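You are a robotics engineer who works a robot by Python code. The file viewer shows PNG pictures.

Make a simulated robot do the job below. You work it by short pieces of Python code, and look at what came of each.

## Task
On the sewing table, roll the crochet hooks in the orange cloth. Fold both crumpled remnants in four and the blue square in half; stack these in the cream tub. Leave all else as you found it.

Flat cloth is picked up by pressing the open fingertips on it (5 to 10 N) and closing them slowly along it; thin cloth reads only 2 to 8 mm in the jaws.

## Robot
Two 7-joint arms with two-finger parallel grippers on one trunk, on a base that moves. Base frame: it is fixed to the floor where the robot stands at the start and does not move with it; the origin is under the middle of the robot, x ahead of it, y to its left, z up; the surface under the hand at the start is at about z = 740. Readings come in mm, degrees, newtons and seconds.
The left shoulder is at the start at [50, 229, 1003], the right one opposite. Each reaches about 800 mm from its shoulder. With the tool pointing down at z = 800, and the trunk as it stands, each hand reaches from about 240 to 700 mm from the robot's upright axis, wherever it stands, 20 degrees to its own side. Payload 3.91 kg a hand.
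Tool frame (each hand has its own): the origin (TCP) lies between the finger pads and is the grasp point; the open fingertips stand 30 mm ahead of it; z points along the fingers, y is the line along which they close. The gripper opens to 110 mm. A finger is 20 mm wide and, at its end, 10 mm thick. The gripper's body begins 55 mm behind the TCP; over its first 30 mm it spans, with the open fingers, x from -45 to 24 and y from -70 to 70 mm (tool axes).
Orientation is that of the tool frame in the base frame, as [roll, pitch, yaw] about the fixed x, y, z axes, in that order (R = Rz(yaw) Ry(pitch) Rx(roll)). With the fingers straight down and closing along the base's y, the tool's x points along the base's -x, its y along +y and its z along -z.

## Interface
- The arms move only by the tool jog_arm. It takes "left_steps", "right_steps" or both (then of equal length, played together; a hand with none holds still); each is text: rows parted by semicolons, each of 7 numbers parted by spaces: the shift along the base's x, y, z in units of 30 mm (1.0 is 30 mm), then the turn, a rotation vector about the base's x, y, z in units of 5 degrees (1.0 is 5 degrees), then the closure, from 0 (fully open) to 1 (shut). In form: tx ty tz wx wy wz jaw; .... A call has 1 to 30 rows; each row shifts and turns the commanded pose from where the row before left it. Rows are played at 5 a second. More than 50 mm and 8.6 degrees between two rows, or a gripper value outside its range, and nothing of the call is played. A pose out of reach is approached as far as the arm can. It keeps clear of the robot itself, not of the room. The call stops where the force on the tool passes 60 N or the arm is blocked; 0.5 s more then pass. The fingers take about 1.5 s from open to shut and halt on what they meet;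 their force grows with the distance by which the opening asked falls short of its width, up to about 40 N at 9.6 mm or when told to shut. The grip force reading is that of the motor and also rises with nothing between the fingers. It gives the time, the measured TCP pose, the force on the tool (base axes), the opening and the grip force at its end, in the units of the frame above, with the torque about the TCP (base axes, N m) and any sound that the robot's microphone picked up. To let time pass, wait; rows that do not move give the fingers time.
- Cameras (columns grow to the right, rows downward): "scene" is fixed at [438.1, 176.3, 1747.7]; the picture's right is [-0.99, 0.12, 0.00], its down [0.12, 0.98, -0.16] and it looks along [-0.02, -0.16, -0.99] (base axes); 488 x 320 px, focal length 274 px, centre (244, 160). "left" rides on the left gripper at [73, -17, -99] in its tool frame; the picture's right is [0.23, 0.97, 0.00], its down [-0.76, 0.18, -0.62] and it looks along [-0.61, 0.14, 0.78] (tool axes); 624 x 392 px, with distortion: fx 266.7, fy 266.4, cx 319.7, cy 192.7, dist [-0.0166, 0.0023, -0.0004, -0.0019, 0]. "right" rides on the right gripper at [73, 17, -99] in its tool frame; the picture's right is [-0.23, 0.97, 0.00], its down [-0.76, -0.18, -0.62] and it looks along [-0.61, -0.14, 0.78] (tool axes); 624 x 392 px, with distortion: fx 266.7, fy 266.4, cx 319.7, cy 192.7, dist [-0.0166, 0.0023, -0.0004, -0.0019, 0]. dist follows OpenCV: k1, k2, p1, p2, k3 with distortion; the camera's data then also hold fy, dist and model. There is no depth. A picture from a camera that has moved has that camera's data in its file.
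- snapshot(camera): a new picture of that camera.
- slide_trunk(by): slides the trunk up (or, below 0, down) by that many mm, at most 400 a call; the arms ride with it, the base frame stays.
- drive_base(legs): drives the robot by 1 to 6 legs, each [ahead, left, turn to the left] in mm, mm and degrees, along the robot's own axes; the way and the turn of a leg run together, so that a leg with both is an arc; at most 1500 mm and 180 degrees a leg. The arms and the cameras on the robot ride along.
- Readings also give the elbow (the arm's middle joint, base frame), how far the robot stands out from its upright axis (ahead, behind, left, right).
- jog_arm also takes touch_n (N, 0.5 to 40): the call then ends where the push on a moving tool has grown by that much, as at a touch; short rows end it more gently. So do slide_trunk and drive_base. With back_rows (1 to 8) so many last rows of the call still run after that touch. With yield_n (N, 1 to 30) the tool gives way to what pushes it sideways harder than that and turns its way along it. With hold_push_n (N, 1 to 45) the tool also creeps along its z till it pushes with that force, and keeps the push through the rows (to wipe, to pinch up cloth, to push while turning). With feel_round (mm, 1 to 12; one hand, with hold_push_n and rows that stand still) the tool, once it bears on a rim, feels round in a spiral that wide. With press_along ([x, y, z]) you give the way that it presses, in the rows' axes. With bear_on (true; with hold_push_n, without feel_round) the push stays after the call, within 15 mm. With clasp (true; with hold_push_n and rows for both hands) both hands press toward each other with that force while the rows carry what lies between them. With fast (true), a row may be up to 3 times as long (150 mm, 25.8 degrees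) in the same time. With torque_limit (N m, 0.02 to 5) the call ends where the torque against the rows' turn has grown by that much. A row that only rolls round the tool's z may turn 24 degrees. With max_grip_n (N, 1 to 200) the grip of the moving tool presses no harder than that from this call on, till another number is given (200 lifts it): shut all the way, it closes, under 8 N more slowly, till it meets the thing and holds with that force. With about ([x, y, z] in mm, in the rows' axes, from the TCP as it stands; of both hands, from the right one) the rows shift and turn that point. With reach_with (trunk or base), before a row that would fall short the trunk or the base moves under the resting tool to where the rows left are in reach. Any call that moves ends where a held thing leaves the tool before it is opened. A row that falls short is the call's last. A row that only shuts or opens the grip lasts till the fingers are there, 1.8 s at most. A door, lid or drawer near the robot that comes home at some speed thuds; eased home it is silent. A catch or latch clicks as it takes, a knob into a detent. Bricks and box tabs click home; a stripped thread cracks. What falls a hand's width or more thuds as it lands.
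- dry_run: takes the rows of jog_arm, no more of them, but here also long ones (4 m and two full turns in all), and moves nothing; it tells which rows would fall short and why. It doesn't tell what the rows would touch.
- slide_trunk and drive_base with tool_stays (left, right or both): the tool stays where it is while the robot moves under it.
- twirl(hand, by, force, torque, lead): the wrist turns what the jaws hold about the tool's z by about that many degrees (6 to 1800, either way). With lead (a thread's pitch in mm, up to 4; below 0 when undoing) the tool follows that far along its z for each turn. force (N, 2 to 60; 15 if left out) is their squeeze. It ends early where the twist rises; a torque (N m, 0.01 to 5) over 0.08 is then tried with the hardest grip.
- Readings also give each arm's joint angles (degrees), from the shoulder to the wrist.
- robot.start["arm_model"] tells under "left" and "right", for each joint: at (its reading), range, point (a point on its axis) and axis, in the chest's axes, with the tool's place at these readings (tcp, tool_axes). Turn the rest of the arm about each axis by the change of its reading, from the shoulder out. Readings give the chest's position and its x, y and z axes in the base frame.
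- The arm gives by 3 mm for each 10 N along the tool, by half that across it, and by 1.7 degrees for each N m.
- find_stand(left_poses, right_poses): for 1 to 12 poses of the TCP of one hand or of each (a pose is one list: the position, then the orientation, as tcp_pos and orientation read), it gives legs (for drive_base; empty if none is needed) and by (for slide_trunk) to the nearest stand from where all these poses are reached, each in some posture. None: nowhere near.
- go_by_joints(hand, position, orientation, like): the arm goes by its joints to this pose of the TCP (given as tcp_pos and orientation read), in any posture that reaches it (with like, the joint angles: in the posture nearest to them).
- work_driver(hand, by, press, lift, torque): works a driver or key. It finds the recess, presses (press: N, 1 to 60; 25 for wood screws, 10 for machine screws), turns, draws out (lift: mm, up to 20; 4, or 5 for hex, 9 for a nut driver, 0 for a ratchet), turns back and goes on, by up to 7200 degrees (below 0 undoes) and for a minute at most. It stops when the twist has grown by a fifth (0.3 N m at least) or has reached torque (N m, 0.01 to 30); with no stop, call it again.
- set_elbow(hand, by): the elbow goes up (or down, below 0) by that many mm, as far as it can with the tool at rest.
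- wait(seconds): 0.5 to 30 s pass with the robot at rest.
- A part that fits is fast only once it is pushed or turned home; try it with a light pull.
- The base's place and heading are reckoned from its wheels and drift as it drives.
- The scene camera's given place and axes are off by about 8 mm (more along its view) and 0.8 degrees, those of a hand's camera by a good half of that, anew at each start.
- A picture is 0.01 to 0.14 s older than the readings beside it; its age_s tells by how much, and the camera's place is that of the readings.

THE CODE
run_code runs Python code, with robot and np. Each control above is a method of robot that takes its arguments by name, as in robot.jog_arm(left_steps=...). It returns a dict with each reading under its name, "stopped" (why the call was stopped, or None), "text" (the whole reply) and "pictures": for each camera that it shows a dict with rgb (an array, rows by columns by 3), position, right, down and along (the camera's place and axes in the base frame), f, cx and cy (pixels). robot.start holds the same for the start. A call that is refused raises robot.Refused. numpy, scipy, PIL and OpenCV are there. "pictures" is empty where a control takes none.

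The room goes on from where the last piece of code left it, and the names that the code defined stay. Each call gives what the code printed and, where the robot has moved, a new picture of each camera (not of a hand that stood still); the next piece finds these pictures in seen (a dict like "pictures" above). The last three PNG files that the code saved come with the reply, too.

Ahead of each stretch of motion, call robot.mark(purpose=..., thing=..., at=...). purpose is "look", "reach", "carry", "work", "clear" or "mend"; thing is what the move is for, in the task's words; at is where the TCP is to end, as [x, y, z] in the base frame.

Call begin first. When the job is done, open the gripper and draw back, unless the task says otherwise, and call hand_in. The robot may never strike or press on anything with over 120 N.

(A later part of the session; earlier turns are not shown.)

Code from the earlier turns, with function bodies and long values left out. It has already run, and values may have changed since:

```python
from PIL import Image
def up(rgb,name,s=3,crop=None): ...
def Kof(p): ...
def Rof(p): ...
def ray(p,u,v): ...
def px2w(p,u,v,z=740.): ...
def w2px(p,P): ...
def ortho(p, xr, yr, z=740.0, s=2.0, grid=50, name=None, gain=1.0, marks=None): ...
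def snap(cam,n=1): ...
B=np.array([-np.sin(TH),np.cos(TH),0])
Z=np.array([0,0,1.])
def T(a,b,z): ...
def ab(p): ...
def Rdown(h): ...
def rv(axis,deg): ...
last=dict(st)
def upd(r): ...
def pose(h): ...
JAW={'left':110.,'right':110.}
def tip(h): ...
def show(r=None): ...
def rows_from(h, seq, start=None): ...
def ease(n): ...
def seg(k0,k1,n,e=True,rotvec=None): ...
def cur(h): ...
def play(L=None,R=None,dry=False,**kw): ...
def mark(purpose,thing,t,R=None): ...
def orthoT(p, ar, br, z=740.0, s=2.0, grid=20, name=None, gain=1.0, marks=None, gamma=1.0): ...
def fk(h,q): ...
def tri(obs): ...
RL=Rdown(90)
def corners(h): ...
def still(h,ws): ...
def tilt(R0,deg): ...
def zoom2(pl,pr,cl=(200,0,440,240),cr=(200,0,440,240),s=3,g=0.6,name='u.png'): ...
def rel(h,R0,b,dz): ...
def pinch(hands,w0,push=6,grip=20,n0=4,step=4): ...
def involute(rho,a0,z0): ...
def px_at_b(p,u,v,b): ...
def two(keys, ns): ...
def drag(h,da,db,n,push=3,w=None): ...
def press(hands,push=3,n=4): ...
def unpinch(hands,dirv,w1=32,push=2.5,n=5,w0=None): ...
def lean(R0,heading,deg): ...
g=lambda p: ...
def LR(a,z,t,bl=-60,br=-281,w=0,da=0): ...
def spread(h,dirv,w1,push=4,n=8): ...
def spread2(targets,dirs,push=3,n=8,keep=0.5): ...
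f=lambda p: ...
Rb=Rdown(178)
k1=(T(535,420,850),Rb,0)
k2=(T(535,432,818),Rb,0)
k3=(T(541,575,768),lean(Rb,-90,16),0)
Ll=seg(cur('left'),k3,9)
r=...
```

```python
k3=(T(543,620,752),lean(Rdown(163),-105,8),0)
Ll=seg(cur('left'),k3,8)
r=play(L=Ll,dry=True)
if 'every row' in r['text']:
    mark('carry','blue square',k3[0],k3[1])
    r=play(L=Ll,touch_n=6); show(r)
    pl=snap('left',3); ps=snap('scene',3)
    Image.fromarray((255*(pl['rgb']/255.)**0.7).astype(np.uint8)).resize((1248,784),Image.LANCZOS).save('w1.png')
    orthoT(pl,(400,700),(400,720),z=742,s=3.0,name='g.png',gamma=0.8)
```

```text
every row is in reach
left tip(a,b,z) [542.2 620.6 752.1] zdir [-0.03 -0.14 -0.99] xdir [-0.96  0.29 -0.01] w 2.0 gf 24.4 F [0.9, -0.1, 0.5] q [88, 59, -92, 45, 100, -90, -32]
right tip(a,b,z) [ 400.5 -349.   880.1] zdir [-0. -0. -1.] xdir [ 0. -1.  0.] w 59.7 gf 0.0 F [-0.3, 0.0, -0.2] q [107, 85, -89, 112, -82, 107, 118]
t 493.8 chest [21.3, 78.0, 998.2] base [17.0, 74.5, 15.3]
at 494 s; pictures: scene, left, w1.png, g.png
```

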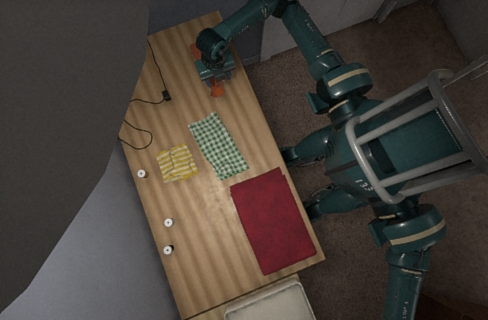

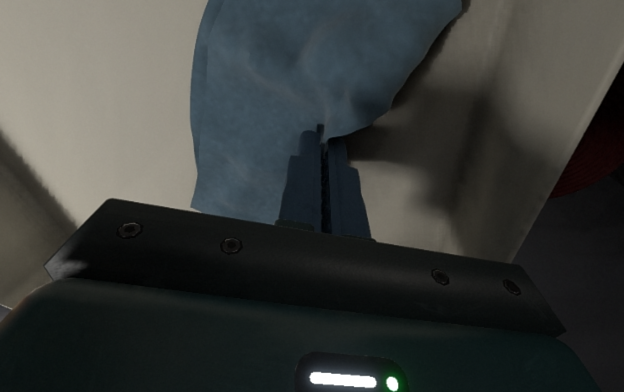

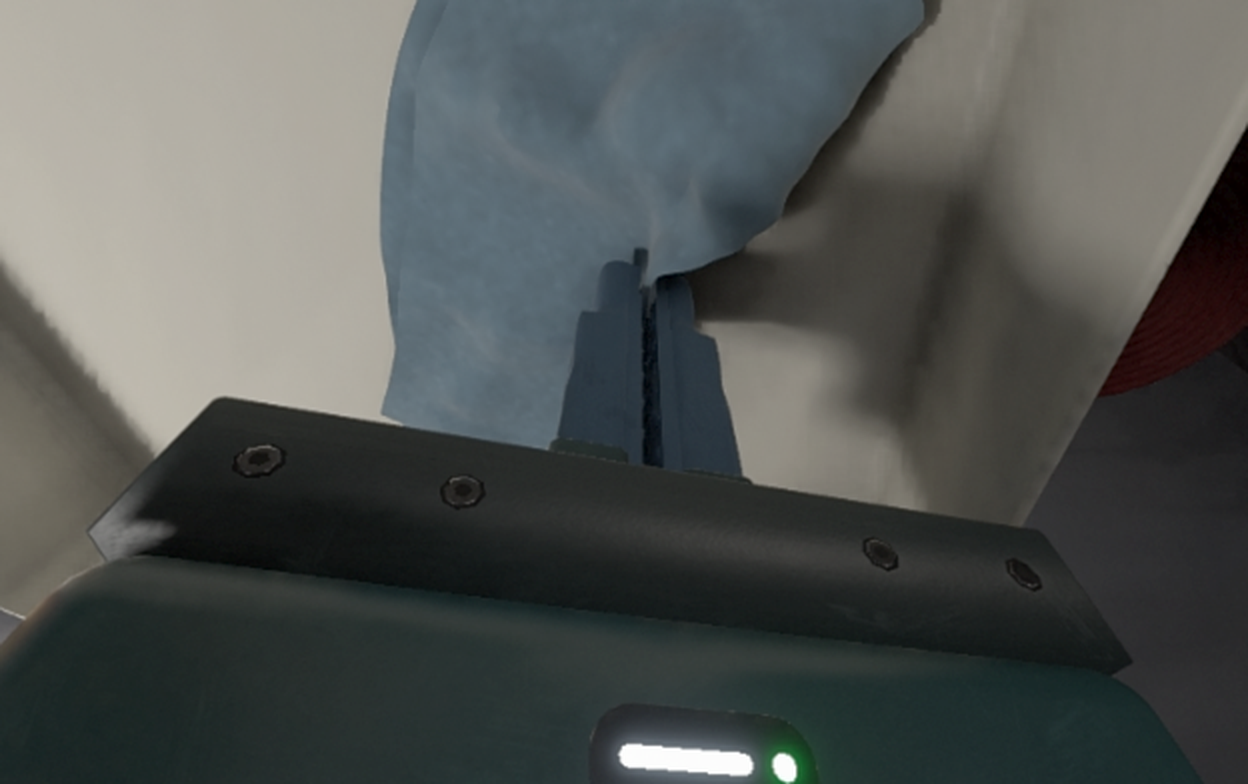

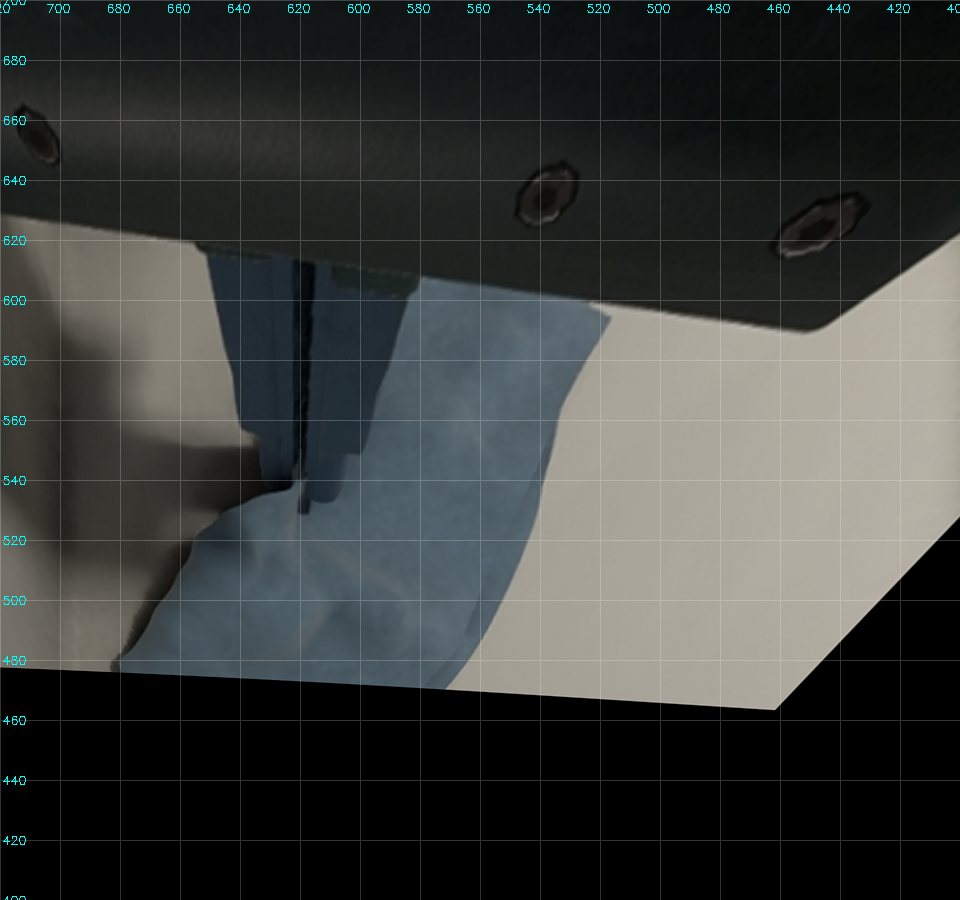

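```python
k0=cur('left'); dv=T(np.cos(np.radians(73)),np.sin(np.radians(73)),0)
k1=(k0[0]+dv*12+2*Z,k0[1],34); k2=(k1[0]+35*Z,Rdown(160),38); k3=(T(492,590,850),Rdown(135),90)
Ll=seg(k0,k1,4)+seg(k1,k2,3,e=False)+seg(k2,k3,6)
r=play(L=Ll,dry=True)
if 'every row' in r['text']:
    mark('clear','blue square',k3[0],k3[1])
    r=play(L=Ll); show(r)
    pl=snap('left',4)
    Image.fromarray((255*(pl['rgb']/255.)**0.7).astype(np.uint8)).resize((1248,784),Image.LANCZOS).save('w1.png')
    orthoT(pl,(380,700),(400,720),z=742,s=3.0,name='g.png',gamma=0.8)
```

```text
every row is in reach
left tip(a,b,z) [491.5 589.8 850.4] zdir [ 0.    0.01 -1.  ] xdir [-0.71  0.71  0.  ] w 89.6 gf 0.0 F [0.3, -0.1, -0.4] q [102, 73, -93, 78, 91, -100, -41]
right tip(a,b,z) [ 400.4 -349.   880.1] zdir [-0. -0. -1.] xdir [ 0. -1.  0.] w 59.7 gf 0.1 F [-0.3, -0.1, 0.1] q [107, 85, -89, 112, -82, 107, 118]
t 496.8 chest [21.3, 77.9, 998.3] base [17.0, 74.5, 15.3]
at 497 s; pictures: scene, left, w1.png, g.png
```

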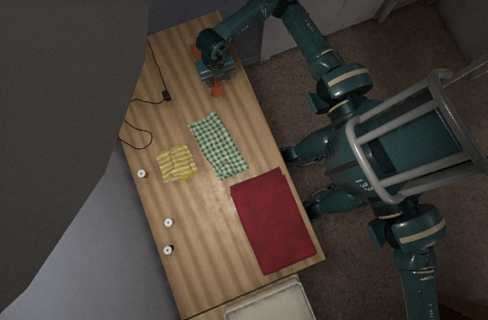

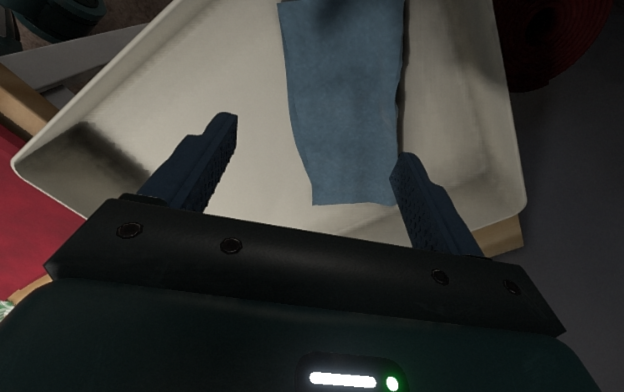

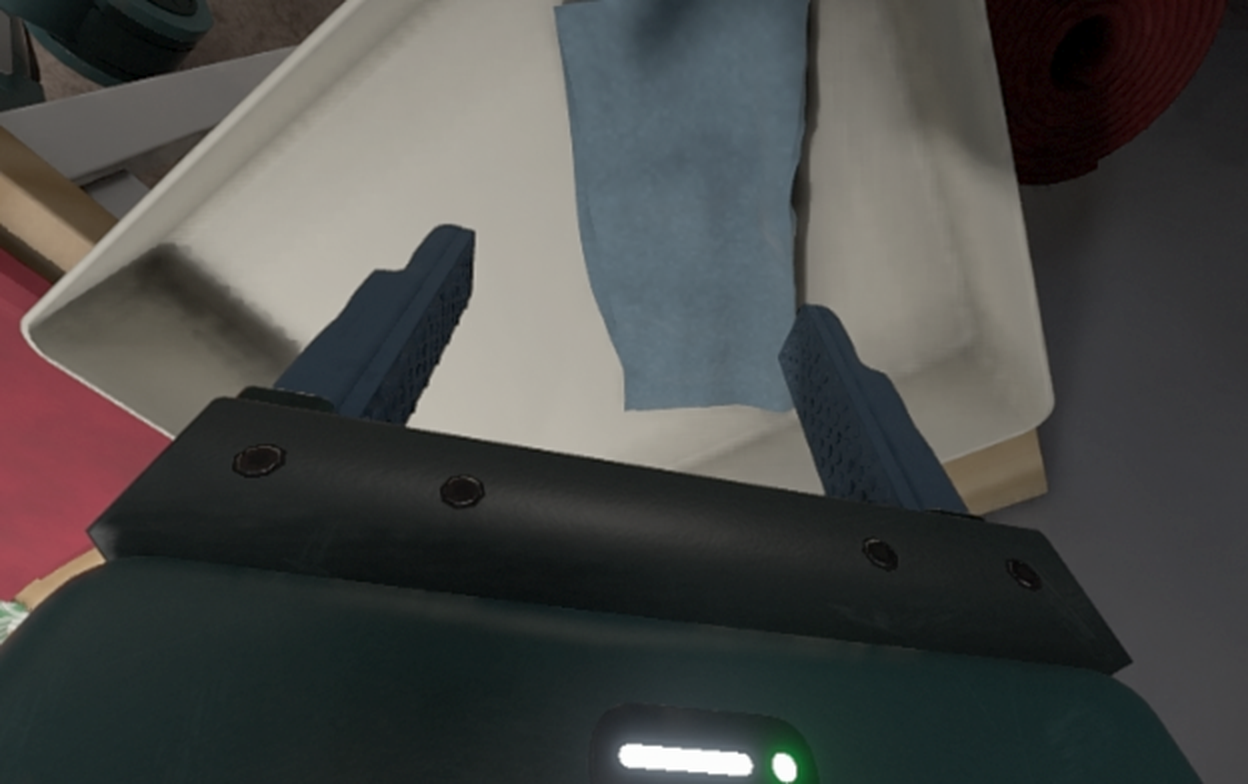

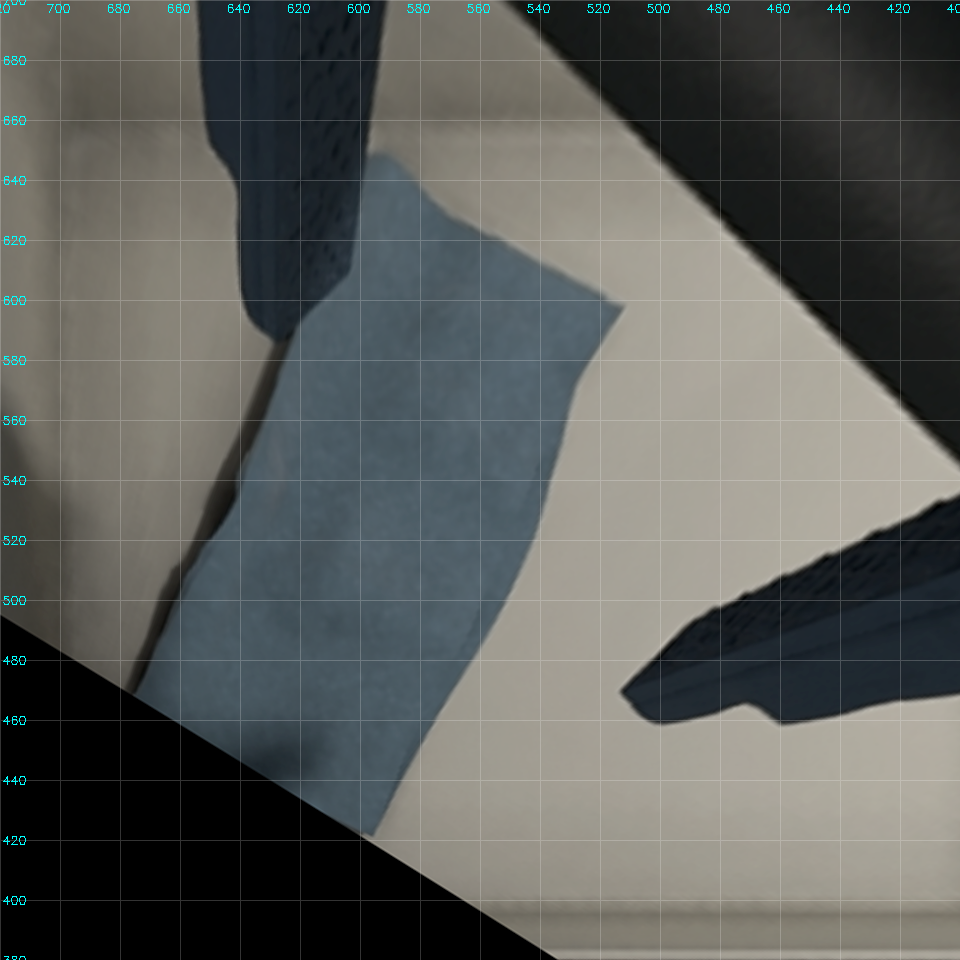

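```python
k1=(T(531,568,775),Rdown(65),96); k2=(T(531,568,747),Rdown(65),96)
Ll=seg(cur('left'),k1,11)+seg(k1,k2,3)
r=play(L=Ll,dry=True)
if 'every row' in r['text']:
    mark('work','blue square',T(528,526,742),RL)
    r=play(L=Ll)
    r=press(['left'],push=3,n=5); show(r)
    pl=snap('left',3)
    orthoT(pl,(380,700),(400,720),z=742,s=3.0,name='g.png',gamma=0.8)
```

```text
every row is in reach
left tip(a,b,z) [531.4 567.4 743.4] zdir [-0.01  0.   -1.  ] xdir [ 0.42  0.91 -0.  ] w 95.4 gf 0.1 F [-0.1, -0.1, 4.4] q [90, 66, -96, 71, 92, -84, -110]
right tip(a,b,z) [ 400.3 -349.1  880.2] zdir [-0. -0. -1.] xdir [ 0. -1.  0.] w 59.7 gf 0.0 F [-0.4, 0.3, 0.2] q [107, 85, -88, 112, -82, 107, 118]
t 501.1 chest [21.4, 77.7, 996.5] base [17.0, 74.6, 15.3]
at 501 s; pictures: scene, left, g.png
```

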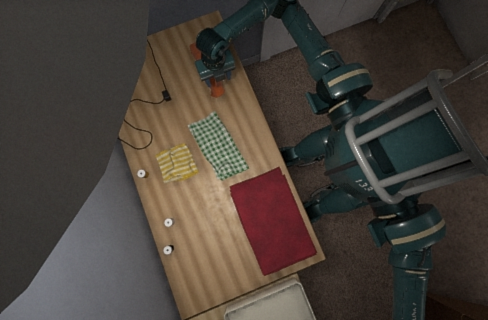

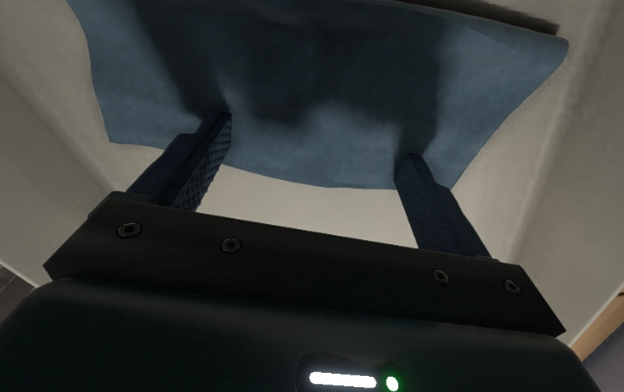

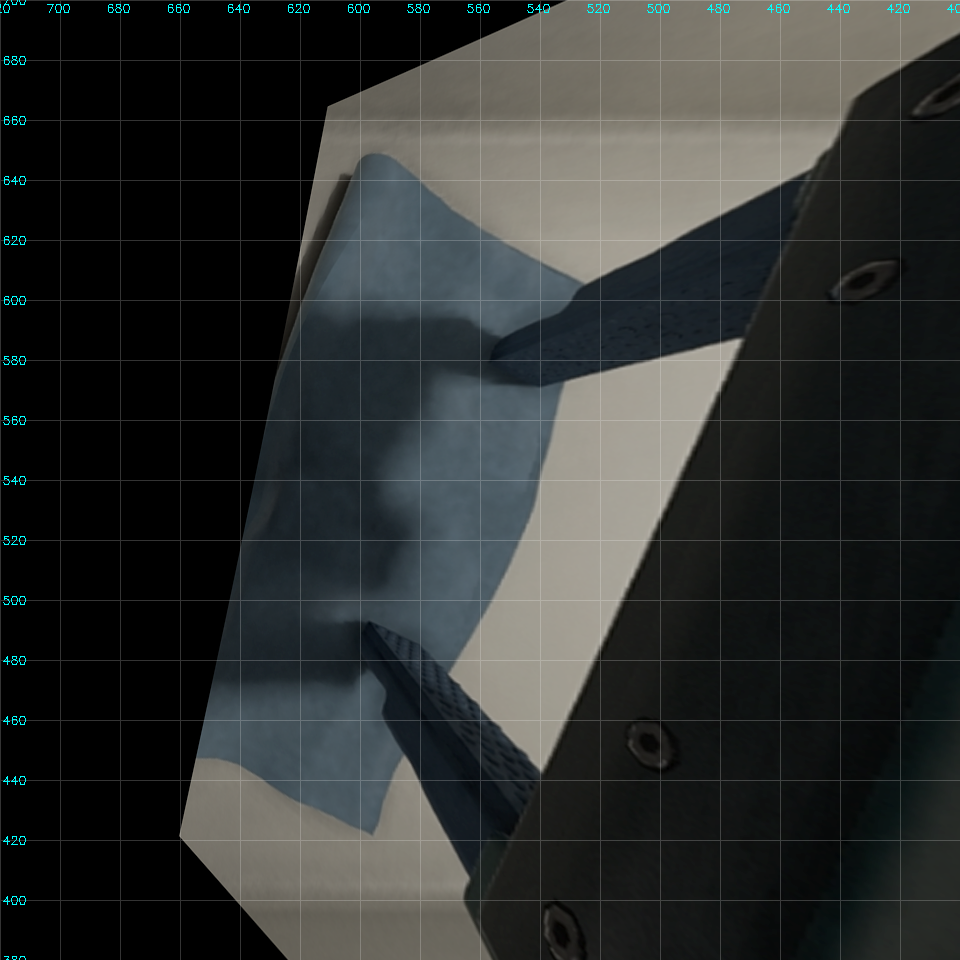

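```python
def slide(h,da,db,dyaw,n,push=3):
    d=T(da,db,0)/n/30; c=np.clip(1-JAW[h]/110,0,1)
    rows='; '.join('%.4f %.4f 0 0 0 %.4f %.4f'%(d[0],d[1],dyaw/n/5,c) for i in range(n))
    return upd(robot.jog_arm(**{h+'_steps':rows},hold_push_n=push))
p0=snap('left',2)
r=slide('left',-2,-17,10,4); show(r)
p1=snap('left',2)
Image.fromarray(np.vstack([(255*(p['rgb'][:230]/255.)**0.7).astype(np.uint8) for p in (p0,p1)])).resize((1248,920),Image.LANCZOS).save('w1.png')
```

```text
left tip(a,b,z) [529.2 550.8 743.4] zdir [ 0.  0. -1.] xdir [0.26 0.96 0.  ] w 95.4 gf 0.2 F [0.5, 0.2, 2.6] q [90, 66, -96, 75, 91, -84, -97]
right tip(a,b,z) [ 400.3 -349.1  880.1] zdir [-0. -0. -1.] xdir [ 0. -1.  0.] w 59.7 gf 0.1 F [-0.3, 0.2, 0.0] q [107, 85, -88, 112, -82, 107, 118]
t 502.3 chest [21.5, 77.7, 996.5] base [17.0, 74.6, 15.3]
at 502 s; pictures: scene, left, w1.png
```

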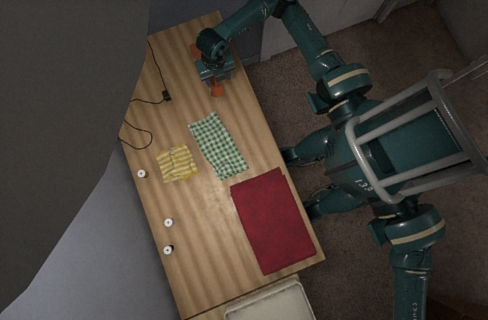

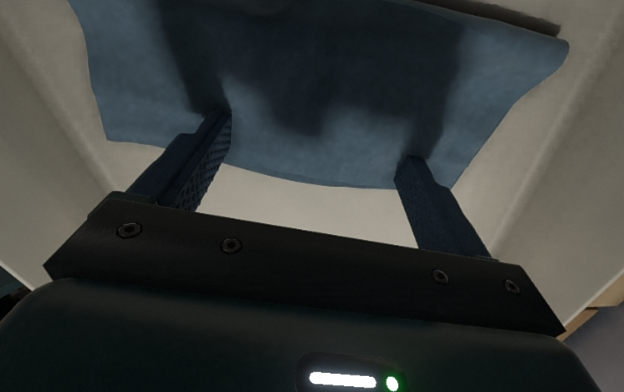

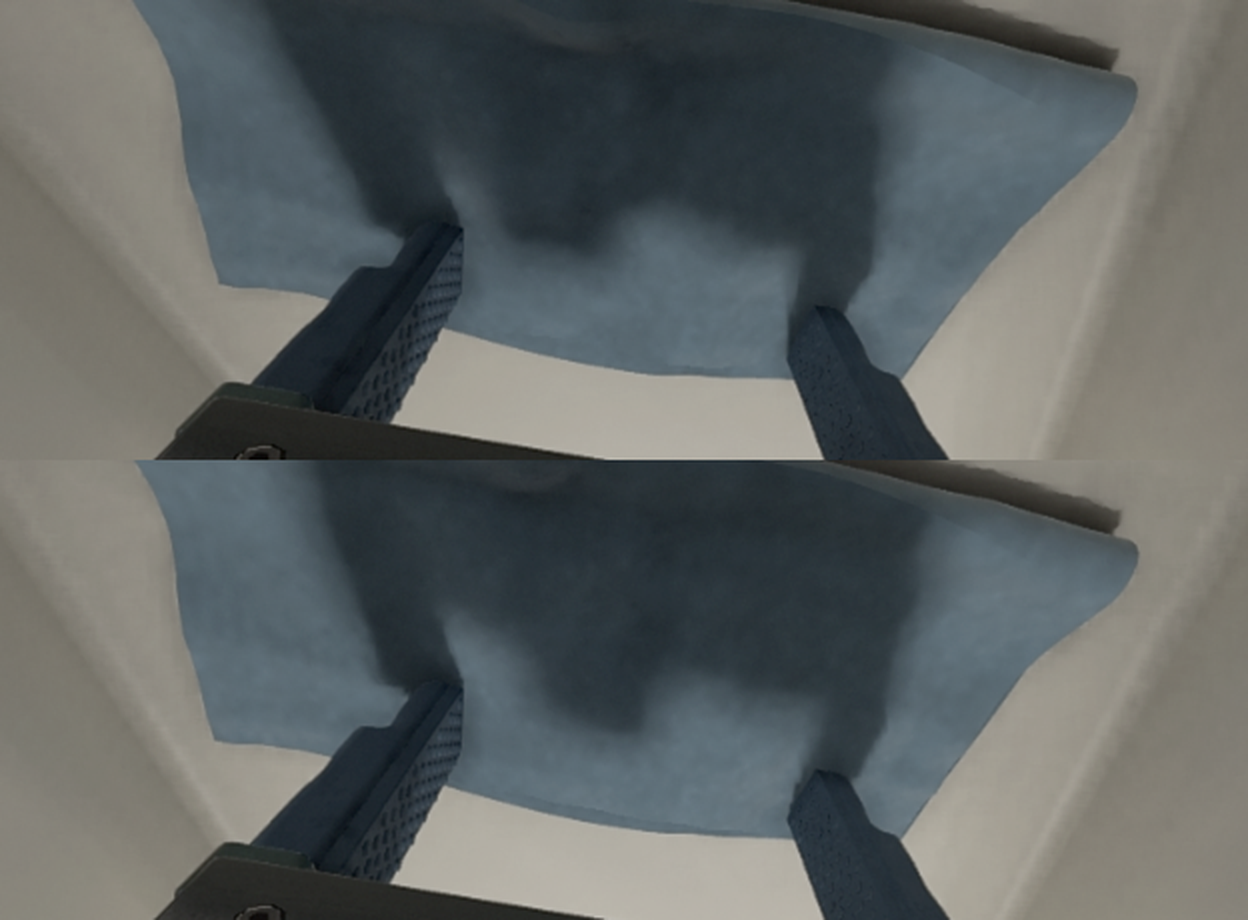

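```python
r=slide('left',-1,-25,15,6)
k0=cur('left'); k1=(k0[0]+30*Z,k0[1],96); k2=(T(520,500,880),Rdown(110),80)
mark('clear','blue square',k2[0],k2[1])
r=play(L=seg(k0,k1,3,e=False)+seg(k1,k2,6)); show(r)
pl=snap('left',4); PB=pl
orthoT(pl,(380,700),(360,700),z=743,s=3.0,name='g.png',gamma=0.8)
def P6(t,R): 
    return [float(v) for v in (np.asarray(t)-30*R.apply([0,0,1]))]+[float(v) for v in R.as_euler('xyz',degrees=True)]
poses=[P6(T(472,-178,739),Rdown(188)),P6(T(472,-178,860),Rdown(188)),P6(T(590,-172,741),tilt(RL,45)),
       P6(T(528,620,850),lean(Rdown(180),90,25)),P6(T(528,515,760),lean(Rdown(180),90,42))]
r=robot.find_stand(left_poses=poses); print(r['text'])
print(last['text'] if 'text' in last else '')
```

```text
left tip(a,b,z) [519.5 499.7 880.2] zdir [ 0. -0. -1.] xdir [-0.35  0.94 -0.  ] w 81.5 gf 0.1 F [0.4, -0.5, 0.2] q [103, 65, -89, 82, 94, -103, -52]
right tip(a,b,z) [ 400.4 -349.   880.1] zdir [-0. -0. -1.] xdir [ 0. -1.  0.] w 59.7 gf 0.0 F [-0.2, 0.1, -0.2] q [107, 85, -88, 112, -82, 107, 118]
t 506.1 chest [21.5, 77.8, 996.8] base [17.0, 74.6, 15.3]
legs: [[75.0, -75.0, 0.0]]
by: 0.0
time_s: 506.1
left_tcp_pos: [369.2, 619.2, 910.2]
left_orientation: [180.0, 0.2, 125.7]
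left_wrist_force: [0.4, -0.5, 0.2]
left_moment: [0.06, 0.04, -0.01]
left_gripper_width: 81.5
left_grasp_force: 0.1
left_joint angles: [103.0, 64.7, -89.3, 82.4, 94.1, -103.0, -51.7]
left_elbow: [76.9, 613.0, 1030.9]
right_tcp_pos: [478.4, -230.8, 910.1]
right_orientation: [179.8, -0.2, -74.6]
right_wrist_force: [-0.2, 0.1, -0.2]
right_moment: [-0.03, -0.05, -0.01]
right_gripper_width: 59.7
right_grasp_force: 0.0
right_joint angles: [107.1, 84.8, -88.5, 111.5, -81.6, 106.8, 118.0]
right_elbow: [257.1, -413.2, 1010.9]
left joints allow a turn about the tool's z of: [120.0, -220.0]
trunk travel left (down, up): [-216.0, 287.0]
robot x, y, heading: [17.0, 74.6, 15.3]
stands out: [540.0, 300.0, 560.0, 600.0]
chest position: [21.5, 77.8, 996.8]
chest axes: [[0.9634, 0.2682, 0.0], [-0.2682, 0.9634, 0.0], [0.0, 0.0, 1.0]]
at 506 s; pictures: scene, left, g.png
```

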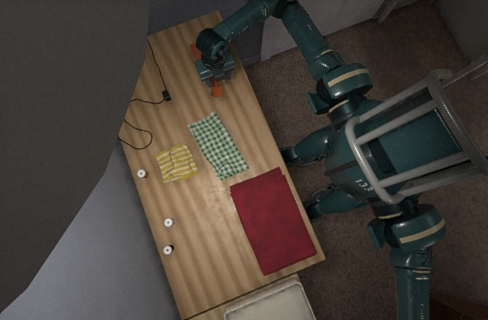

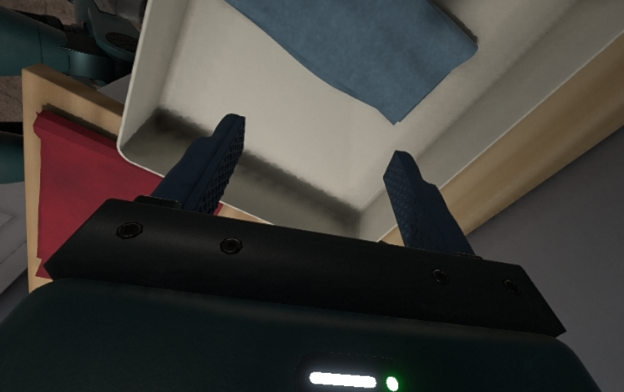

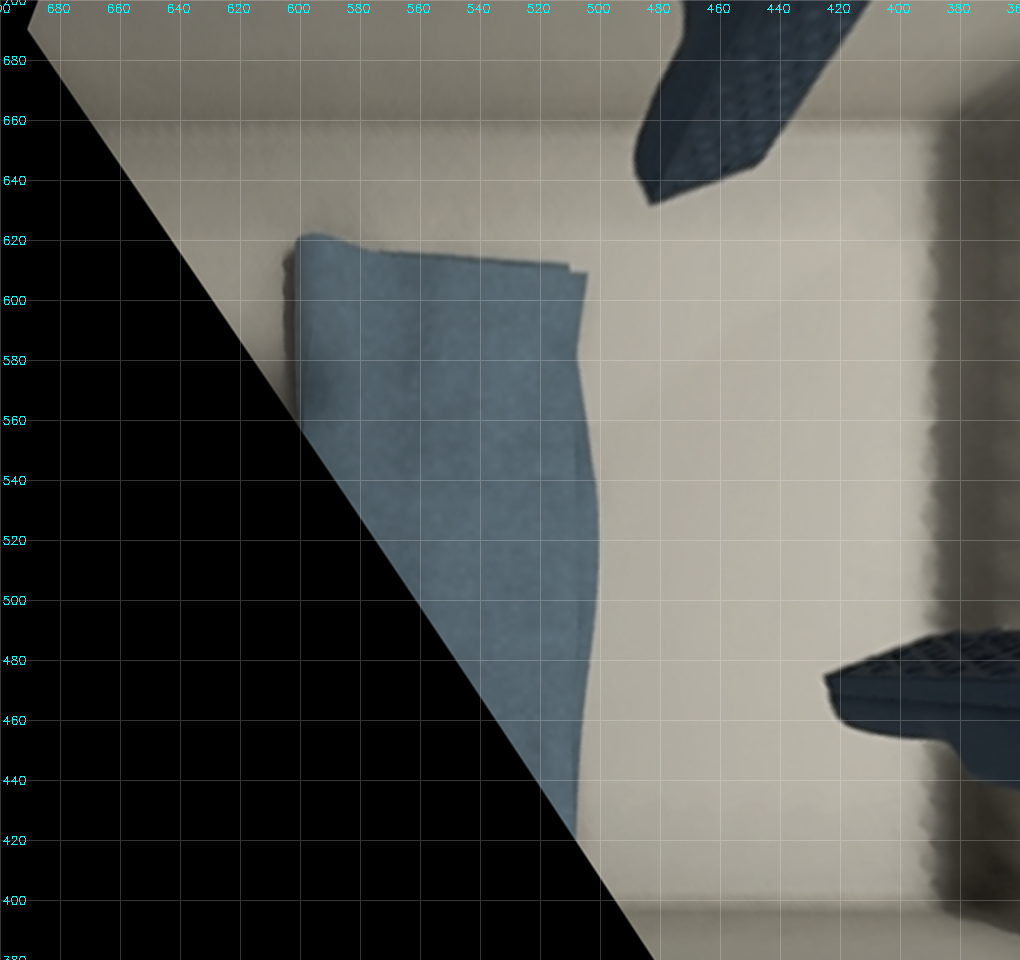

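```python
def dry_keys(keys,db=0,h='left',nmax=30):
    k=cur(h); rows=[]
    for (t,R,w),n in keys:
        k1=(np.asarray(t)+db*B,R,w); rows+=seg(k,k1,n,e=False); k=k1
    s=[]; p,Rp=pose(h)
    for t,R,w in rows:
        q=t-30*R.apply([0,0,1]); d=(q-p)/30; wv=np.degrees((R*Rp.inv()).as_rotvec())/5
        s.append('%.4f %.4f %.4f %.4f %.4f %.4f %.4f'%(*d,*wv,1-w/110)); p,Rp=q,R
    r=robot.dry_run(**{h+'_steps':'; '.join(s)}); return r['text']
G=[((T(472,-178,820),Rdown(188),70),6),((T(472,-178,739),Rdown(188),70),2),((T(472,-150,900),Rdown(188),0),3),
   ((T(516,600,920),lean(Rdown(180),90,15),0),6),((T(516,622,850),lean(Rdown(180),90,25),0),2),((T(516,520,758),lean(Rdown(180),90,45),0),4)]
Y=[((T(560,-172,800),tilt(RL,45),40),6),((T(600,-172,741),tilt(RL,45),40),2),((T(580,-130,880),tilt(RL,20),0),3),
   ((T(516,600,930),lean(Rdown(180),90,15),0),8),((T(516,622,870),lean(Rdown(180),90,25),0),2),((T(516,520,775),lean(Rdown(180),90,45),0),4)]
for db in (90,110,130):
    print(db,'G',dry_keys(G,db)); print(db,'Y',dry_keys(Y,db))
```

```text
90 G every row is in reach
90 Y every row is in reach
110 G every row is in reach
110 Y every row is in reach
130 G every row is in reach
130 Y every row is in reach
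at 506 s; pictures: scene
```

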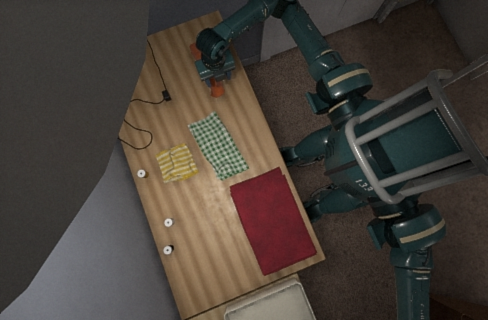

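```python
Rg=Rdown(188.5)
mark('reach','green remnant',T(474,-177,739),Rg)
r=upd(robot.drive_base(legs=[[0,-110,0]])); show(r)
k0=cur('left')
k1=(T(470,-150,850),Rg,70)
Ll=seg(k0,k1,18)
r=play(L=Ll,dry=True)
if 'every row' in r['text']:
    r=play(L=Ll); show(r)
    pl=snap('left',5); PG1=pl
    orthoT(pl,(380,740),(-340,0),z=741,s=2.8,name='g.png',gamma=0.8)
    Image.fromarray(pl['rgb']).resize((1248,784),Image.LANCZOS).save('w1.png')
```

```text
left tip(a,b,z) [519.6 390.2 879.6] zdir [ 0. -0. -1.] xdir [-0.35  0.94 -0.  ] w 81.5 gf 0.0 F [0.4, -0.4, 0.5] q [103, 65, -89, 82, 94, -103, -52]
right tip(a,b,z) [ 401.2 -458.5  880.2] zdir [-0. -0. -1.] xdir [ 0. -1.  0.] w 59.7 gf 0.0 F [0.0, 0.0, -0.5] q [107, 85, -88, 112, -82, 107, 118]
t 507.9 chest [50.7, -28.1, 996.9] base [55.1, -27.3, 15.6]
every row is in reach
left tip(a,b,z) [ 470.  -150.8  849.6] zdir [ 0. -0. -1.] xdir [-0.99 -0.15 -0.  ] w 69.6 gf 0.1 F [0.2, -0.4, 0.3] q [102, -6, -92, 73, 103, -90, 87]
right tip(a,b,z) [ 401.3 -458.6  880.4] zdir [-0. -0. -1.] xdir [ 0. -1.  0.] w 59.7 gf 0.1 F [0.4, -0.2, -0.5] q [107, 85, -88, 112, -82, 107, 118]
t 512.1 chest [50.8, -28.2, 997.1] base [55.2, -27.6, 15.6]
at 512 s; pictures: scene, right, left, g.png, w1.png
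```

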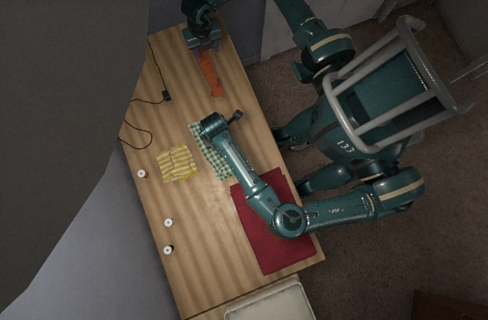

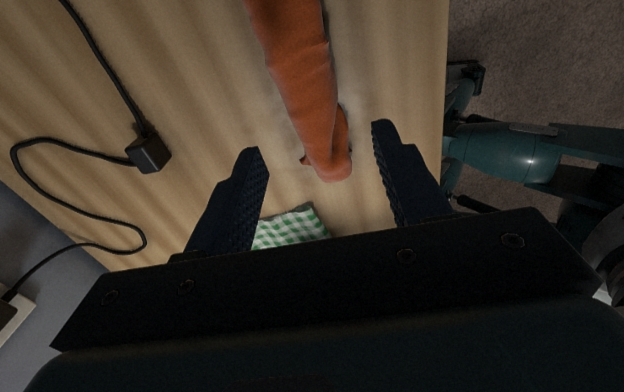

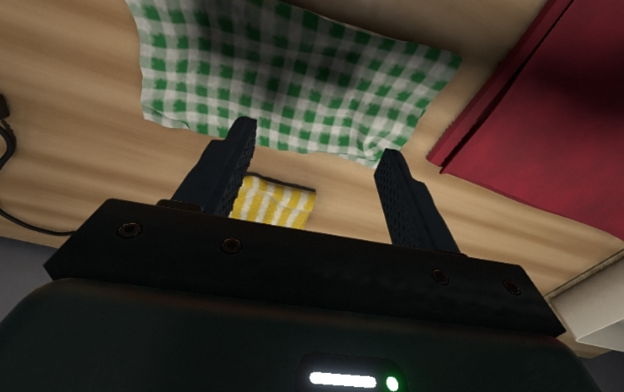

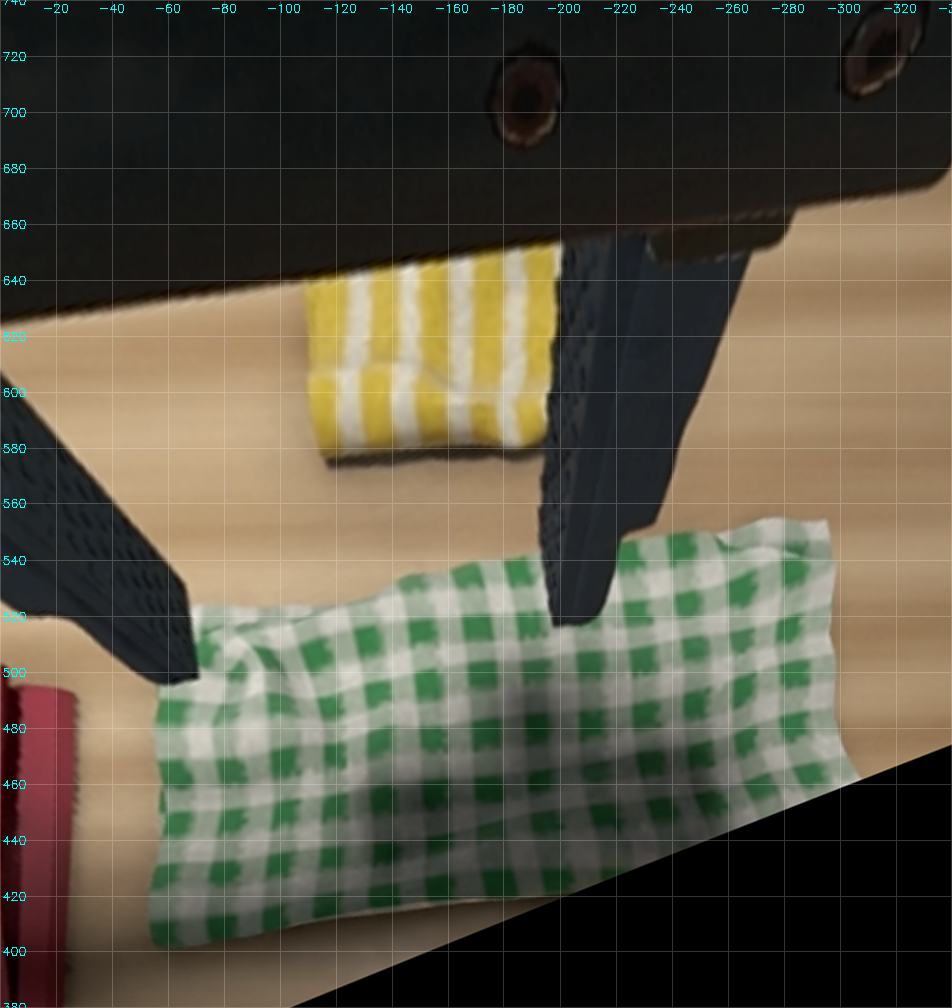

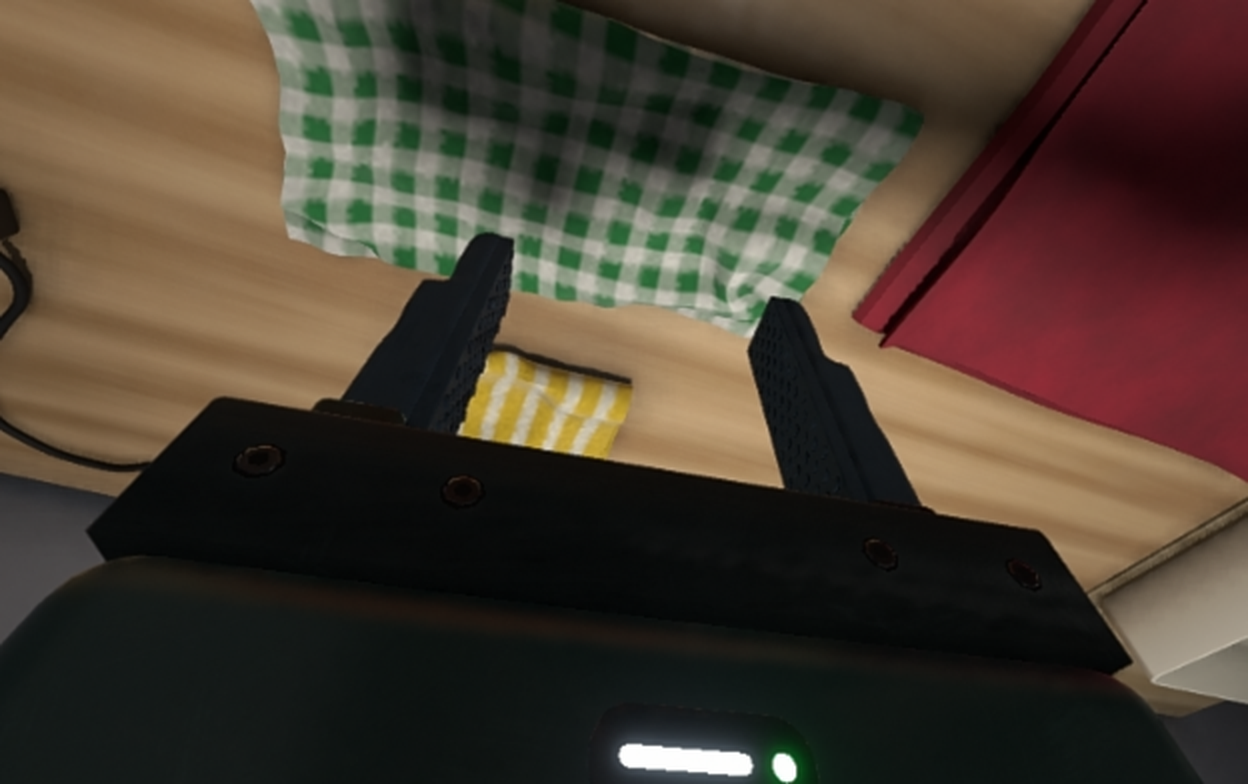

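```python
k1=(T(473,-177.5,775),Rg,70); k2=(T(473,-177.5,742.5),Rg,70)
Ll=seg(cur('left'),k1,4,e=False)+seg(k1,k2,4)
mark('reach','green remnant',k2[0],Rg)
r=play(L=Ll)
r=pinch(['left'],70,push=10,grip=25,step=5)
pl=snap('left',3); ps=snap('scene',5)
Image.fromarray((255*(pl['rgb']/255.)**0.7).astype(np.uint8)).resize((1248,784),Image.LANCZOS).save('w1.png')
orthoT(ps,(360,620),(-340,-20),z=742,s=3,name='s.png',gamma=0.8)
```

```text
pressed {'left': 10.9} {'left': array([ 473.5, -177.6,  739.4])}
left tip(a,b,z) [ 473.1 -177.4  739.5] zdir [-0. -0. -1.] xdir [-0.99 -0.15  0.01] w 2.9 gf 40.0 F [-0.5, 0.8, 8.5] q [91, -11, -99, 67, 95, -82, 86]
right tip(a,b,z) [ 400.8 -458.4  880.7] zdir [-0. -0. -1.] xdir [ 0. -1.  0.] w 59.7 gf 0.0 F [0.0, 0.0, -0.8] q [107, 85, -88, 112, -82, 107, 118]
t 525.5 chest [50.0, -28.3, 997.3] base [55.2, -27.6, 15.6]
at 526 s; pictures: scene, left, w1.png, s.png
```

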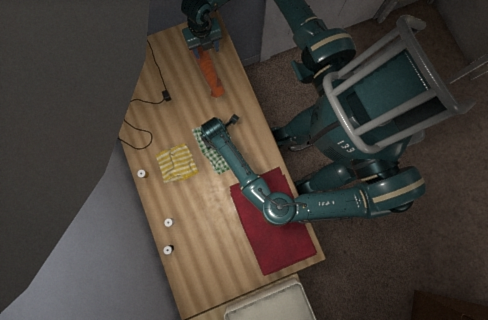

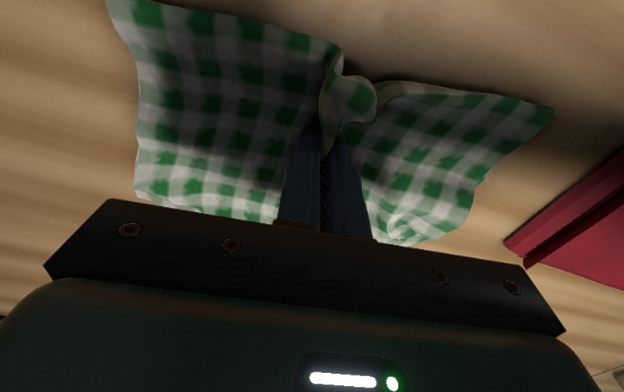

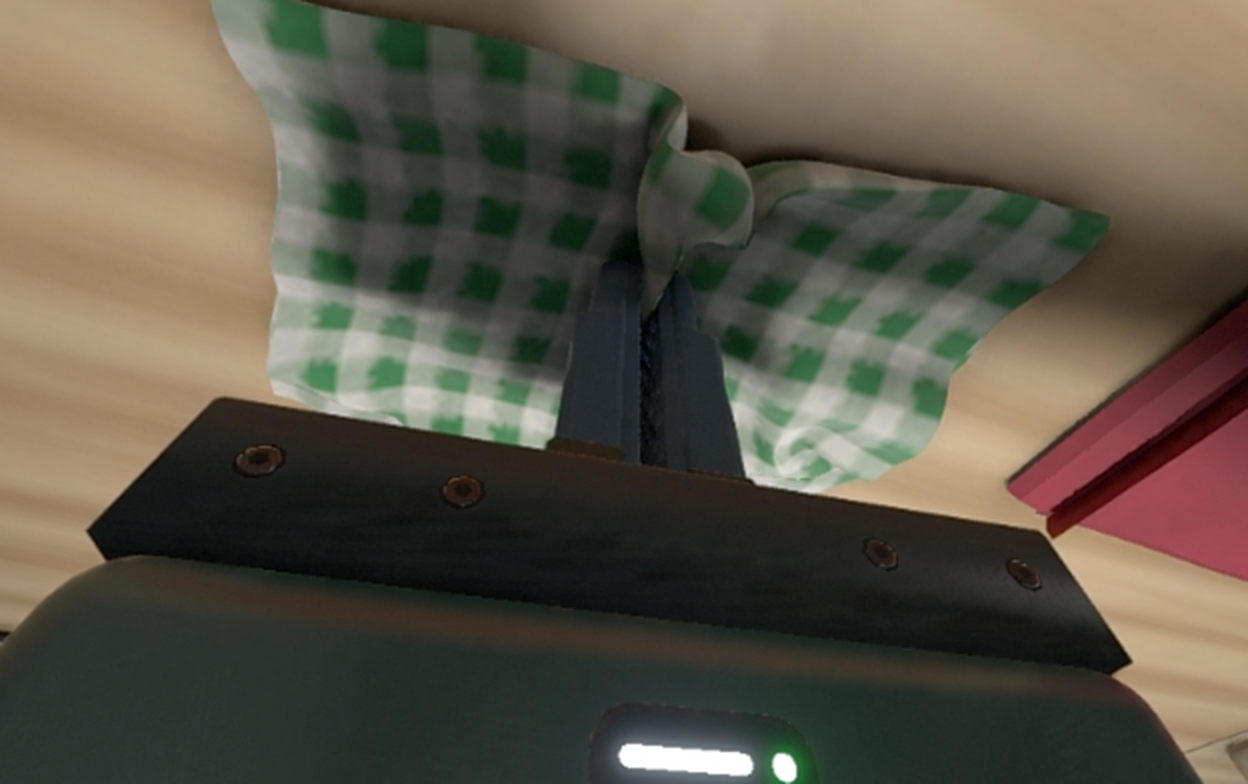

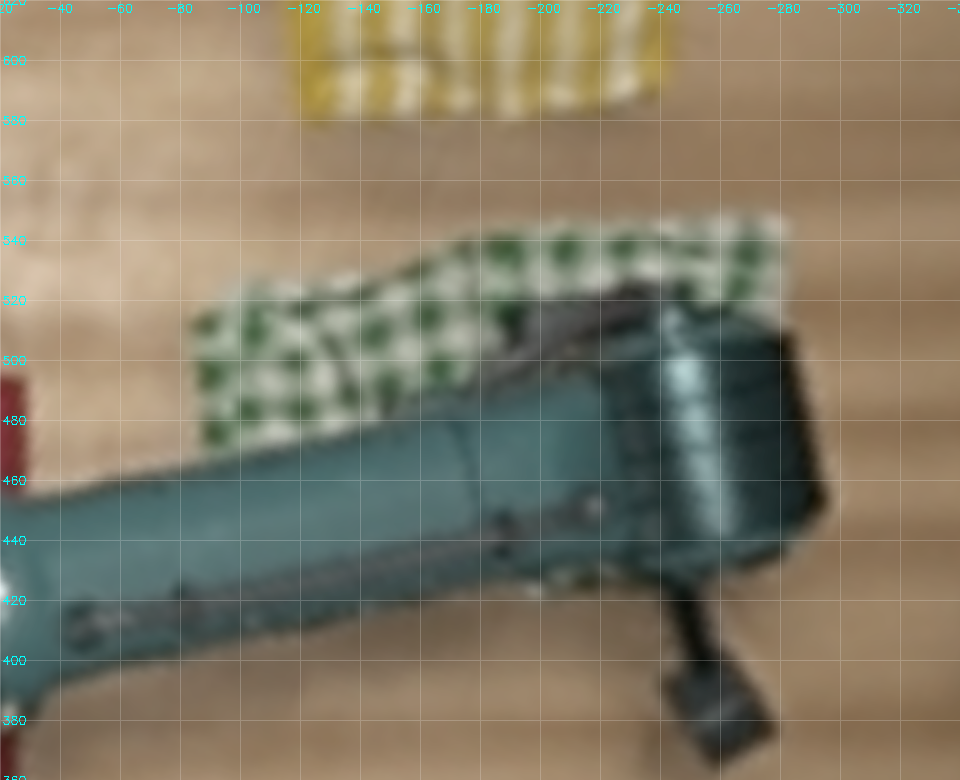

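```python
k1=(T(473,-177,830),Rg,0); k2=(T(485,-120,900),Rdown(186),0)
mark('carry','green remnant',T(516,525,758),lean(Rdown(180),90,45))
r=play(L=seg(cur('left'),k1,6,e=False)+seg(k1,k2,6)); show(r)
robot.wait(seconds=0.5)
pl=snap('left',2); ps=snap('scene',3); pr=snap('right',2)
Image.fromarray((255*(pl['rgb']/255.)**0.7).astype(np.uint8)).resize((1248,784),Image.LANCZOS).save('w1.png')
orthoT(ps,(360,620),(-300,20),z=850,s=3,name='s.png',gamma=0.8)
```

```text
left tip(a,b,z) [ 485.3 -119.7  895.8] zdir [-0.  0. -1.] xdir [-0.99 -0.11 -0.  ] w 3.2 gf 24.6 F [0.2, -0.6, 0.2] q [105, -2, -87, 73, 103, -97, 81]
right tip(a,b,z) [ 401.3 -458.7  880.3] zdir [-0. -0. -1.] xdir [ 0. -1.  0.] w 59.7 gf 0.1 F [0.0, 0.3, -0.6] q [107, 85, -88, 112, -82, 107, 118]
t 528.5 chest [50.6, -28.2, 997.3] base [55.2, -27.6, 15.6]
at 529 s; pictures: scene, left, w1.png, s.png
```

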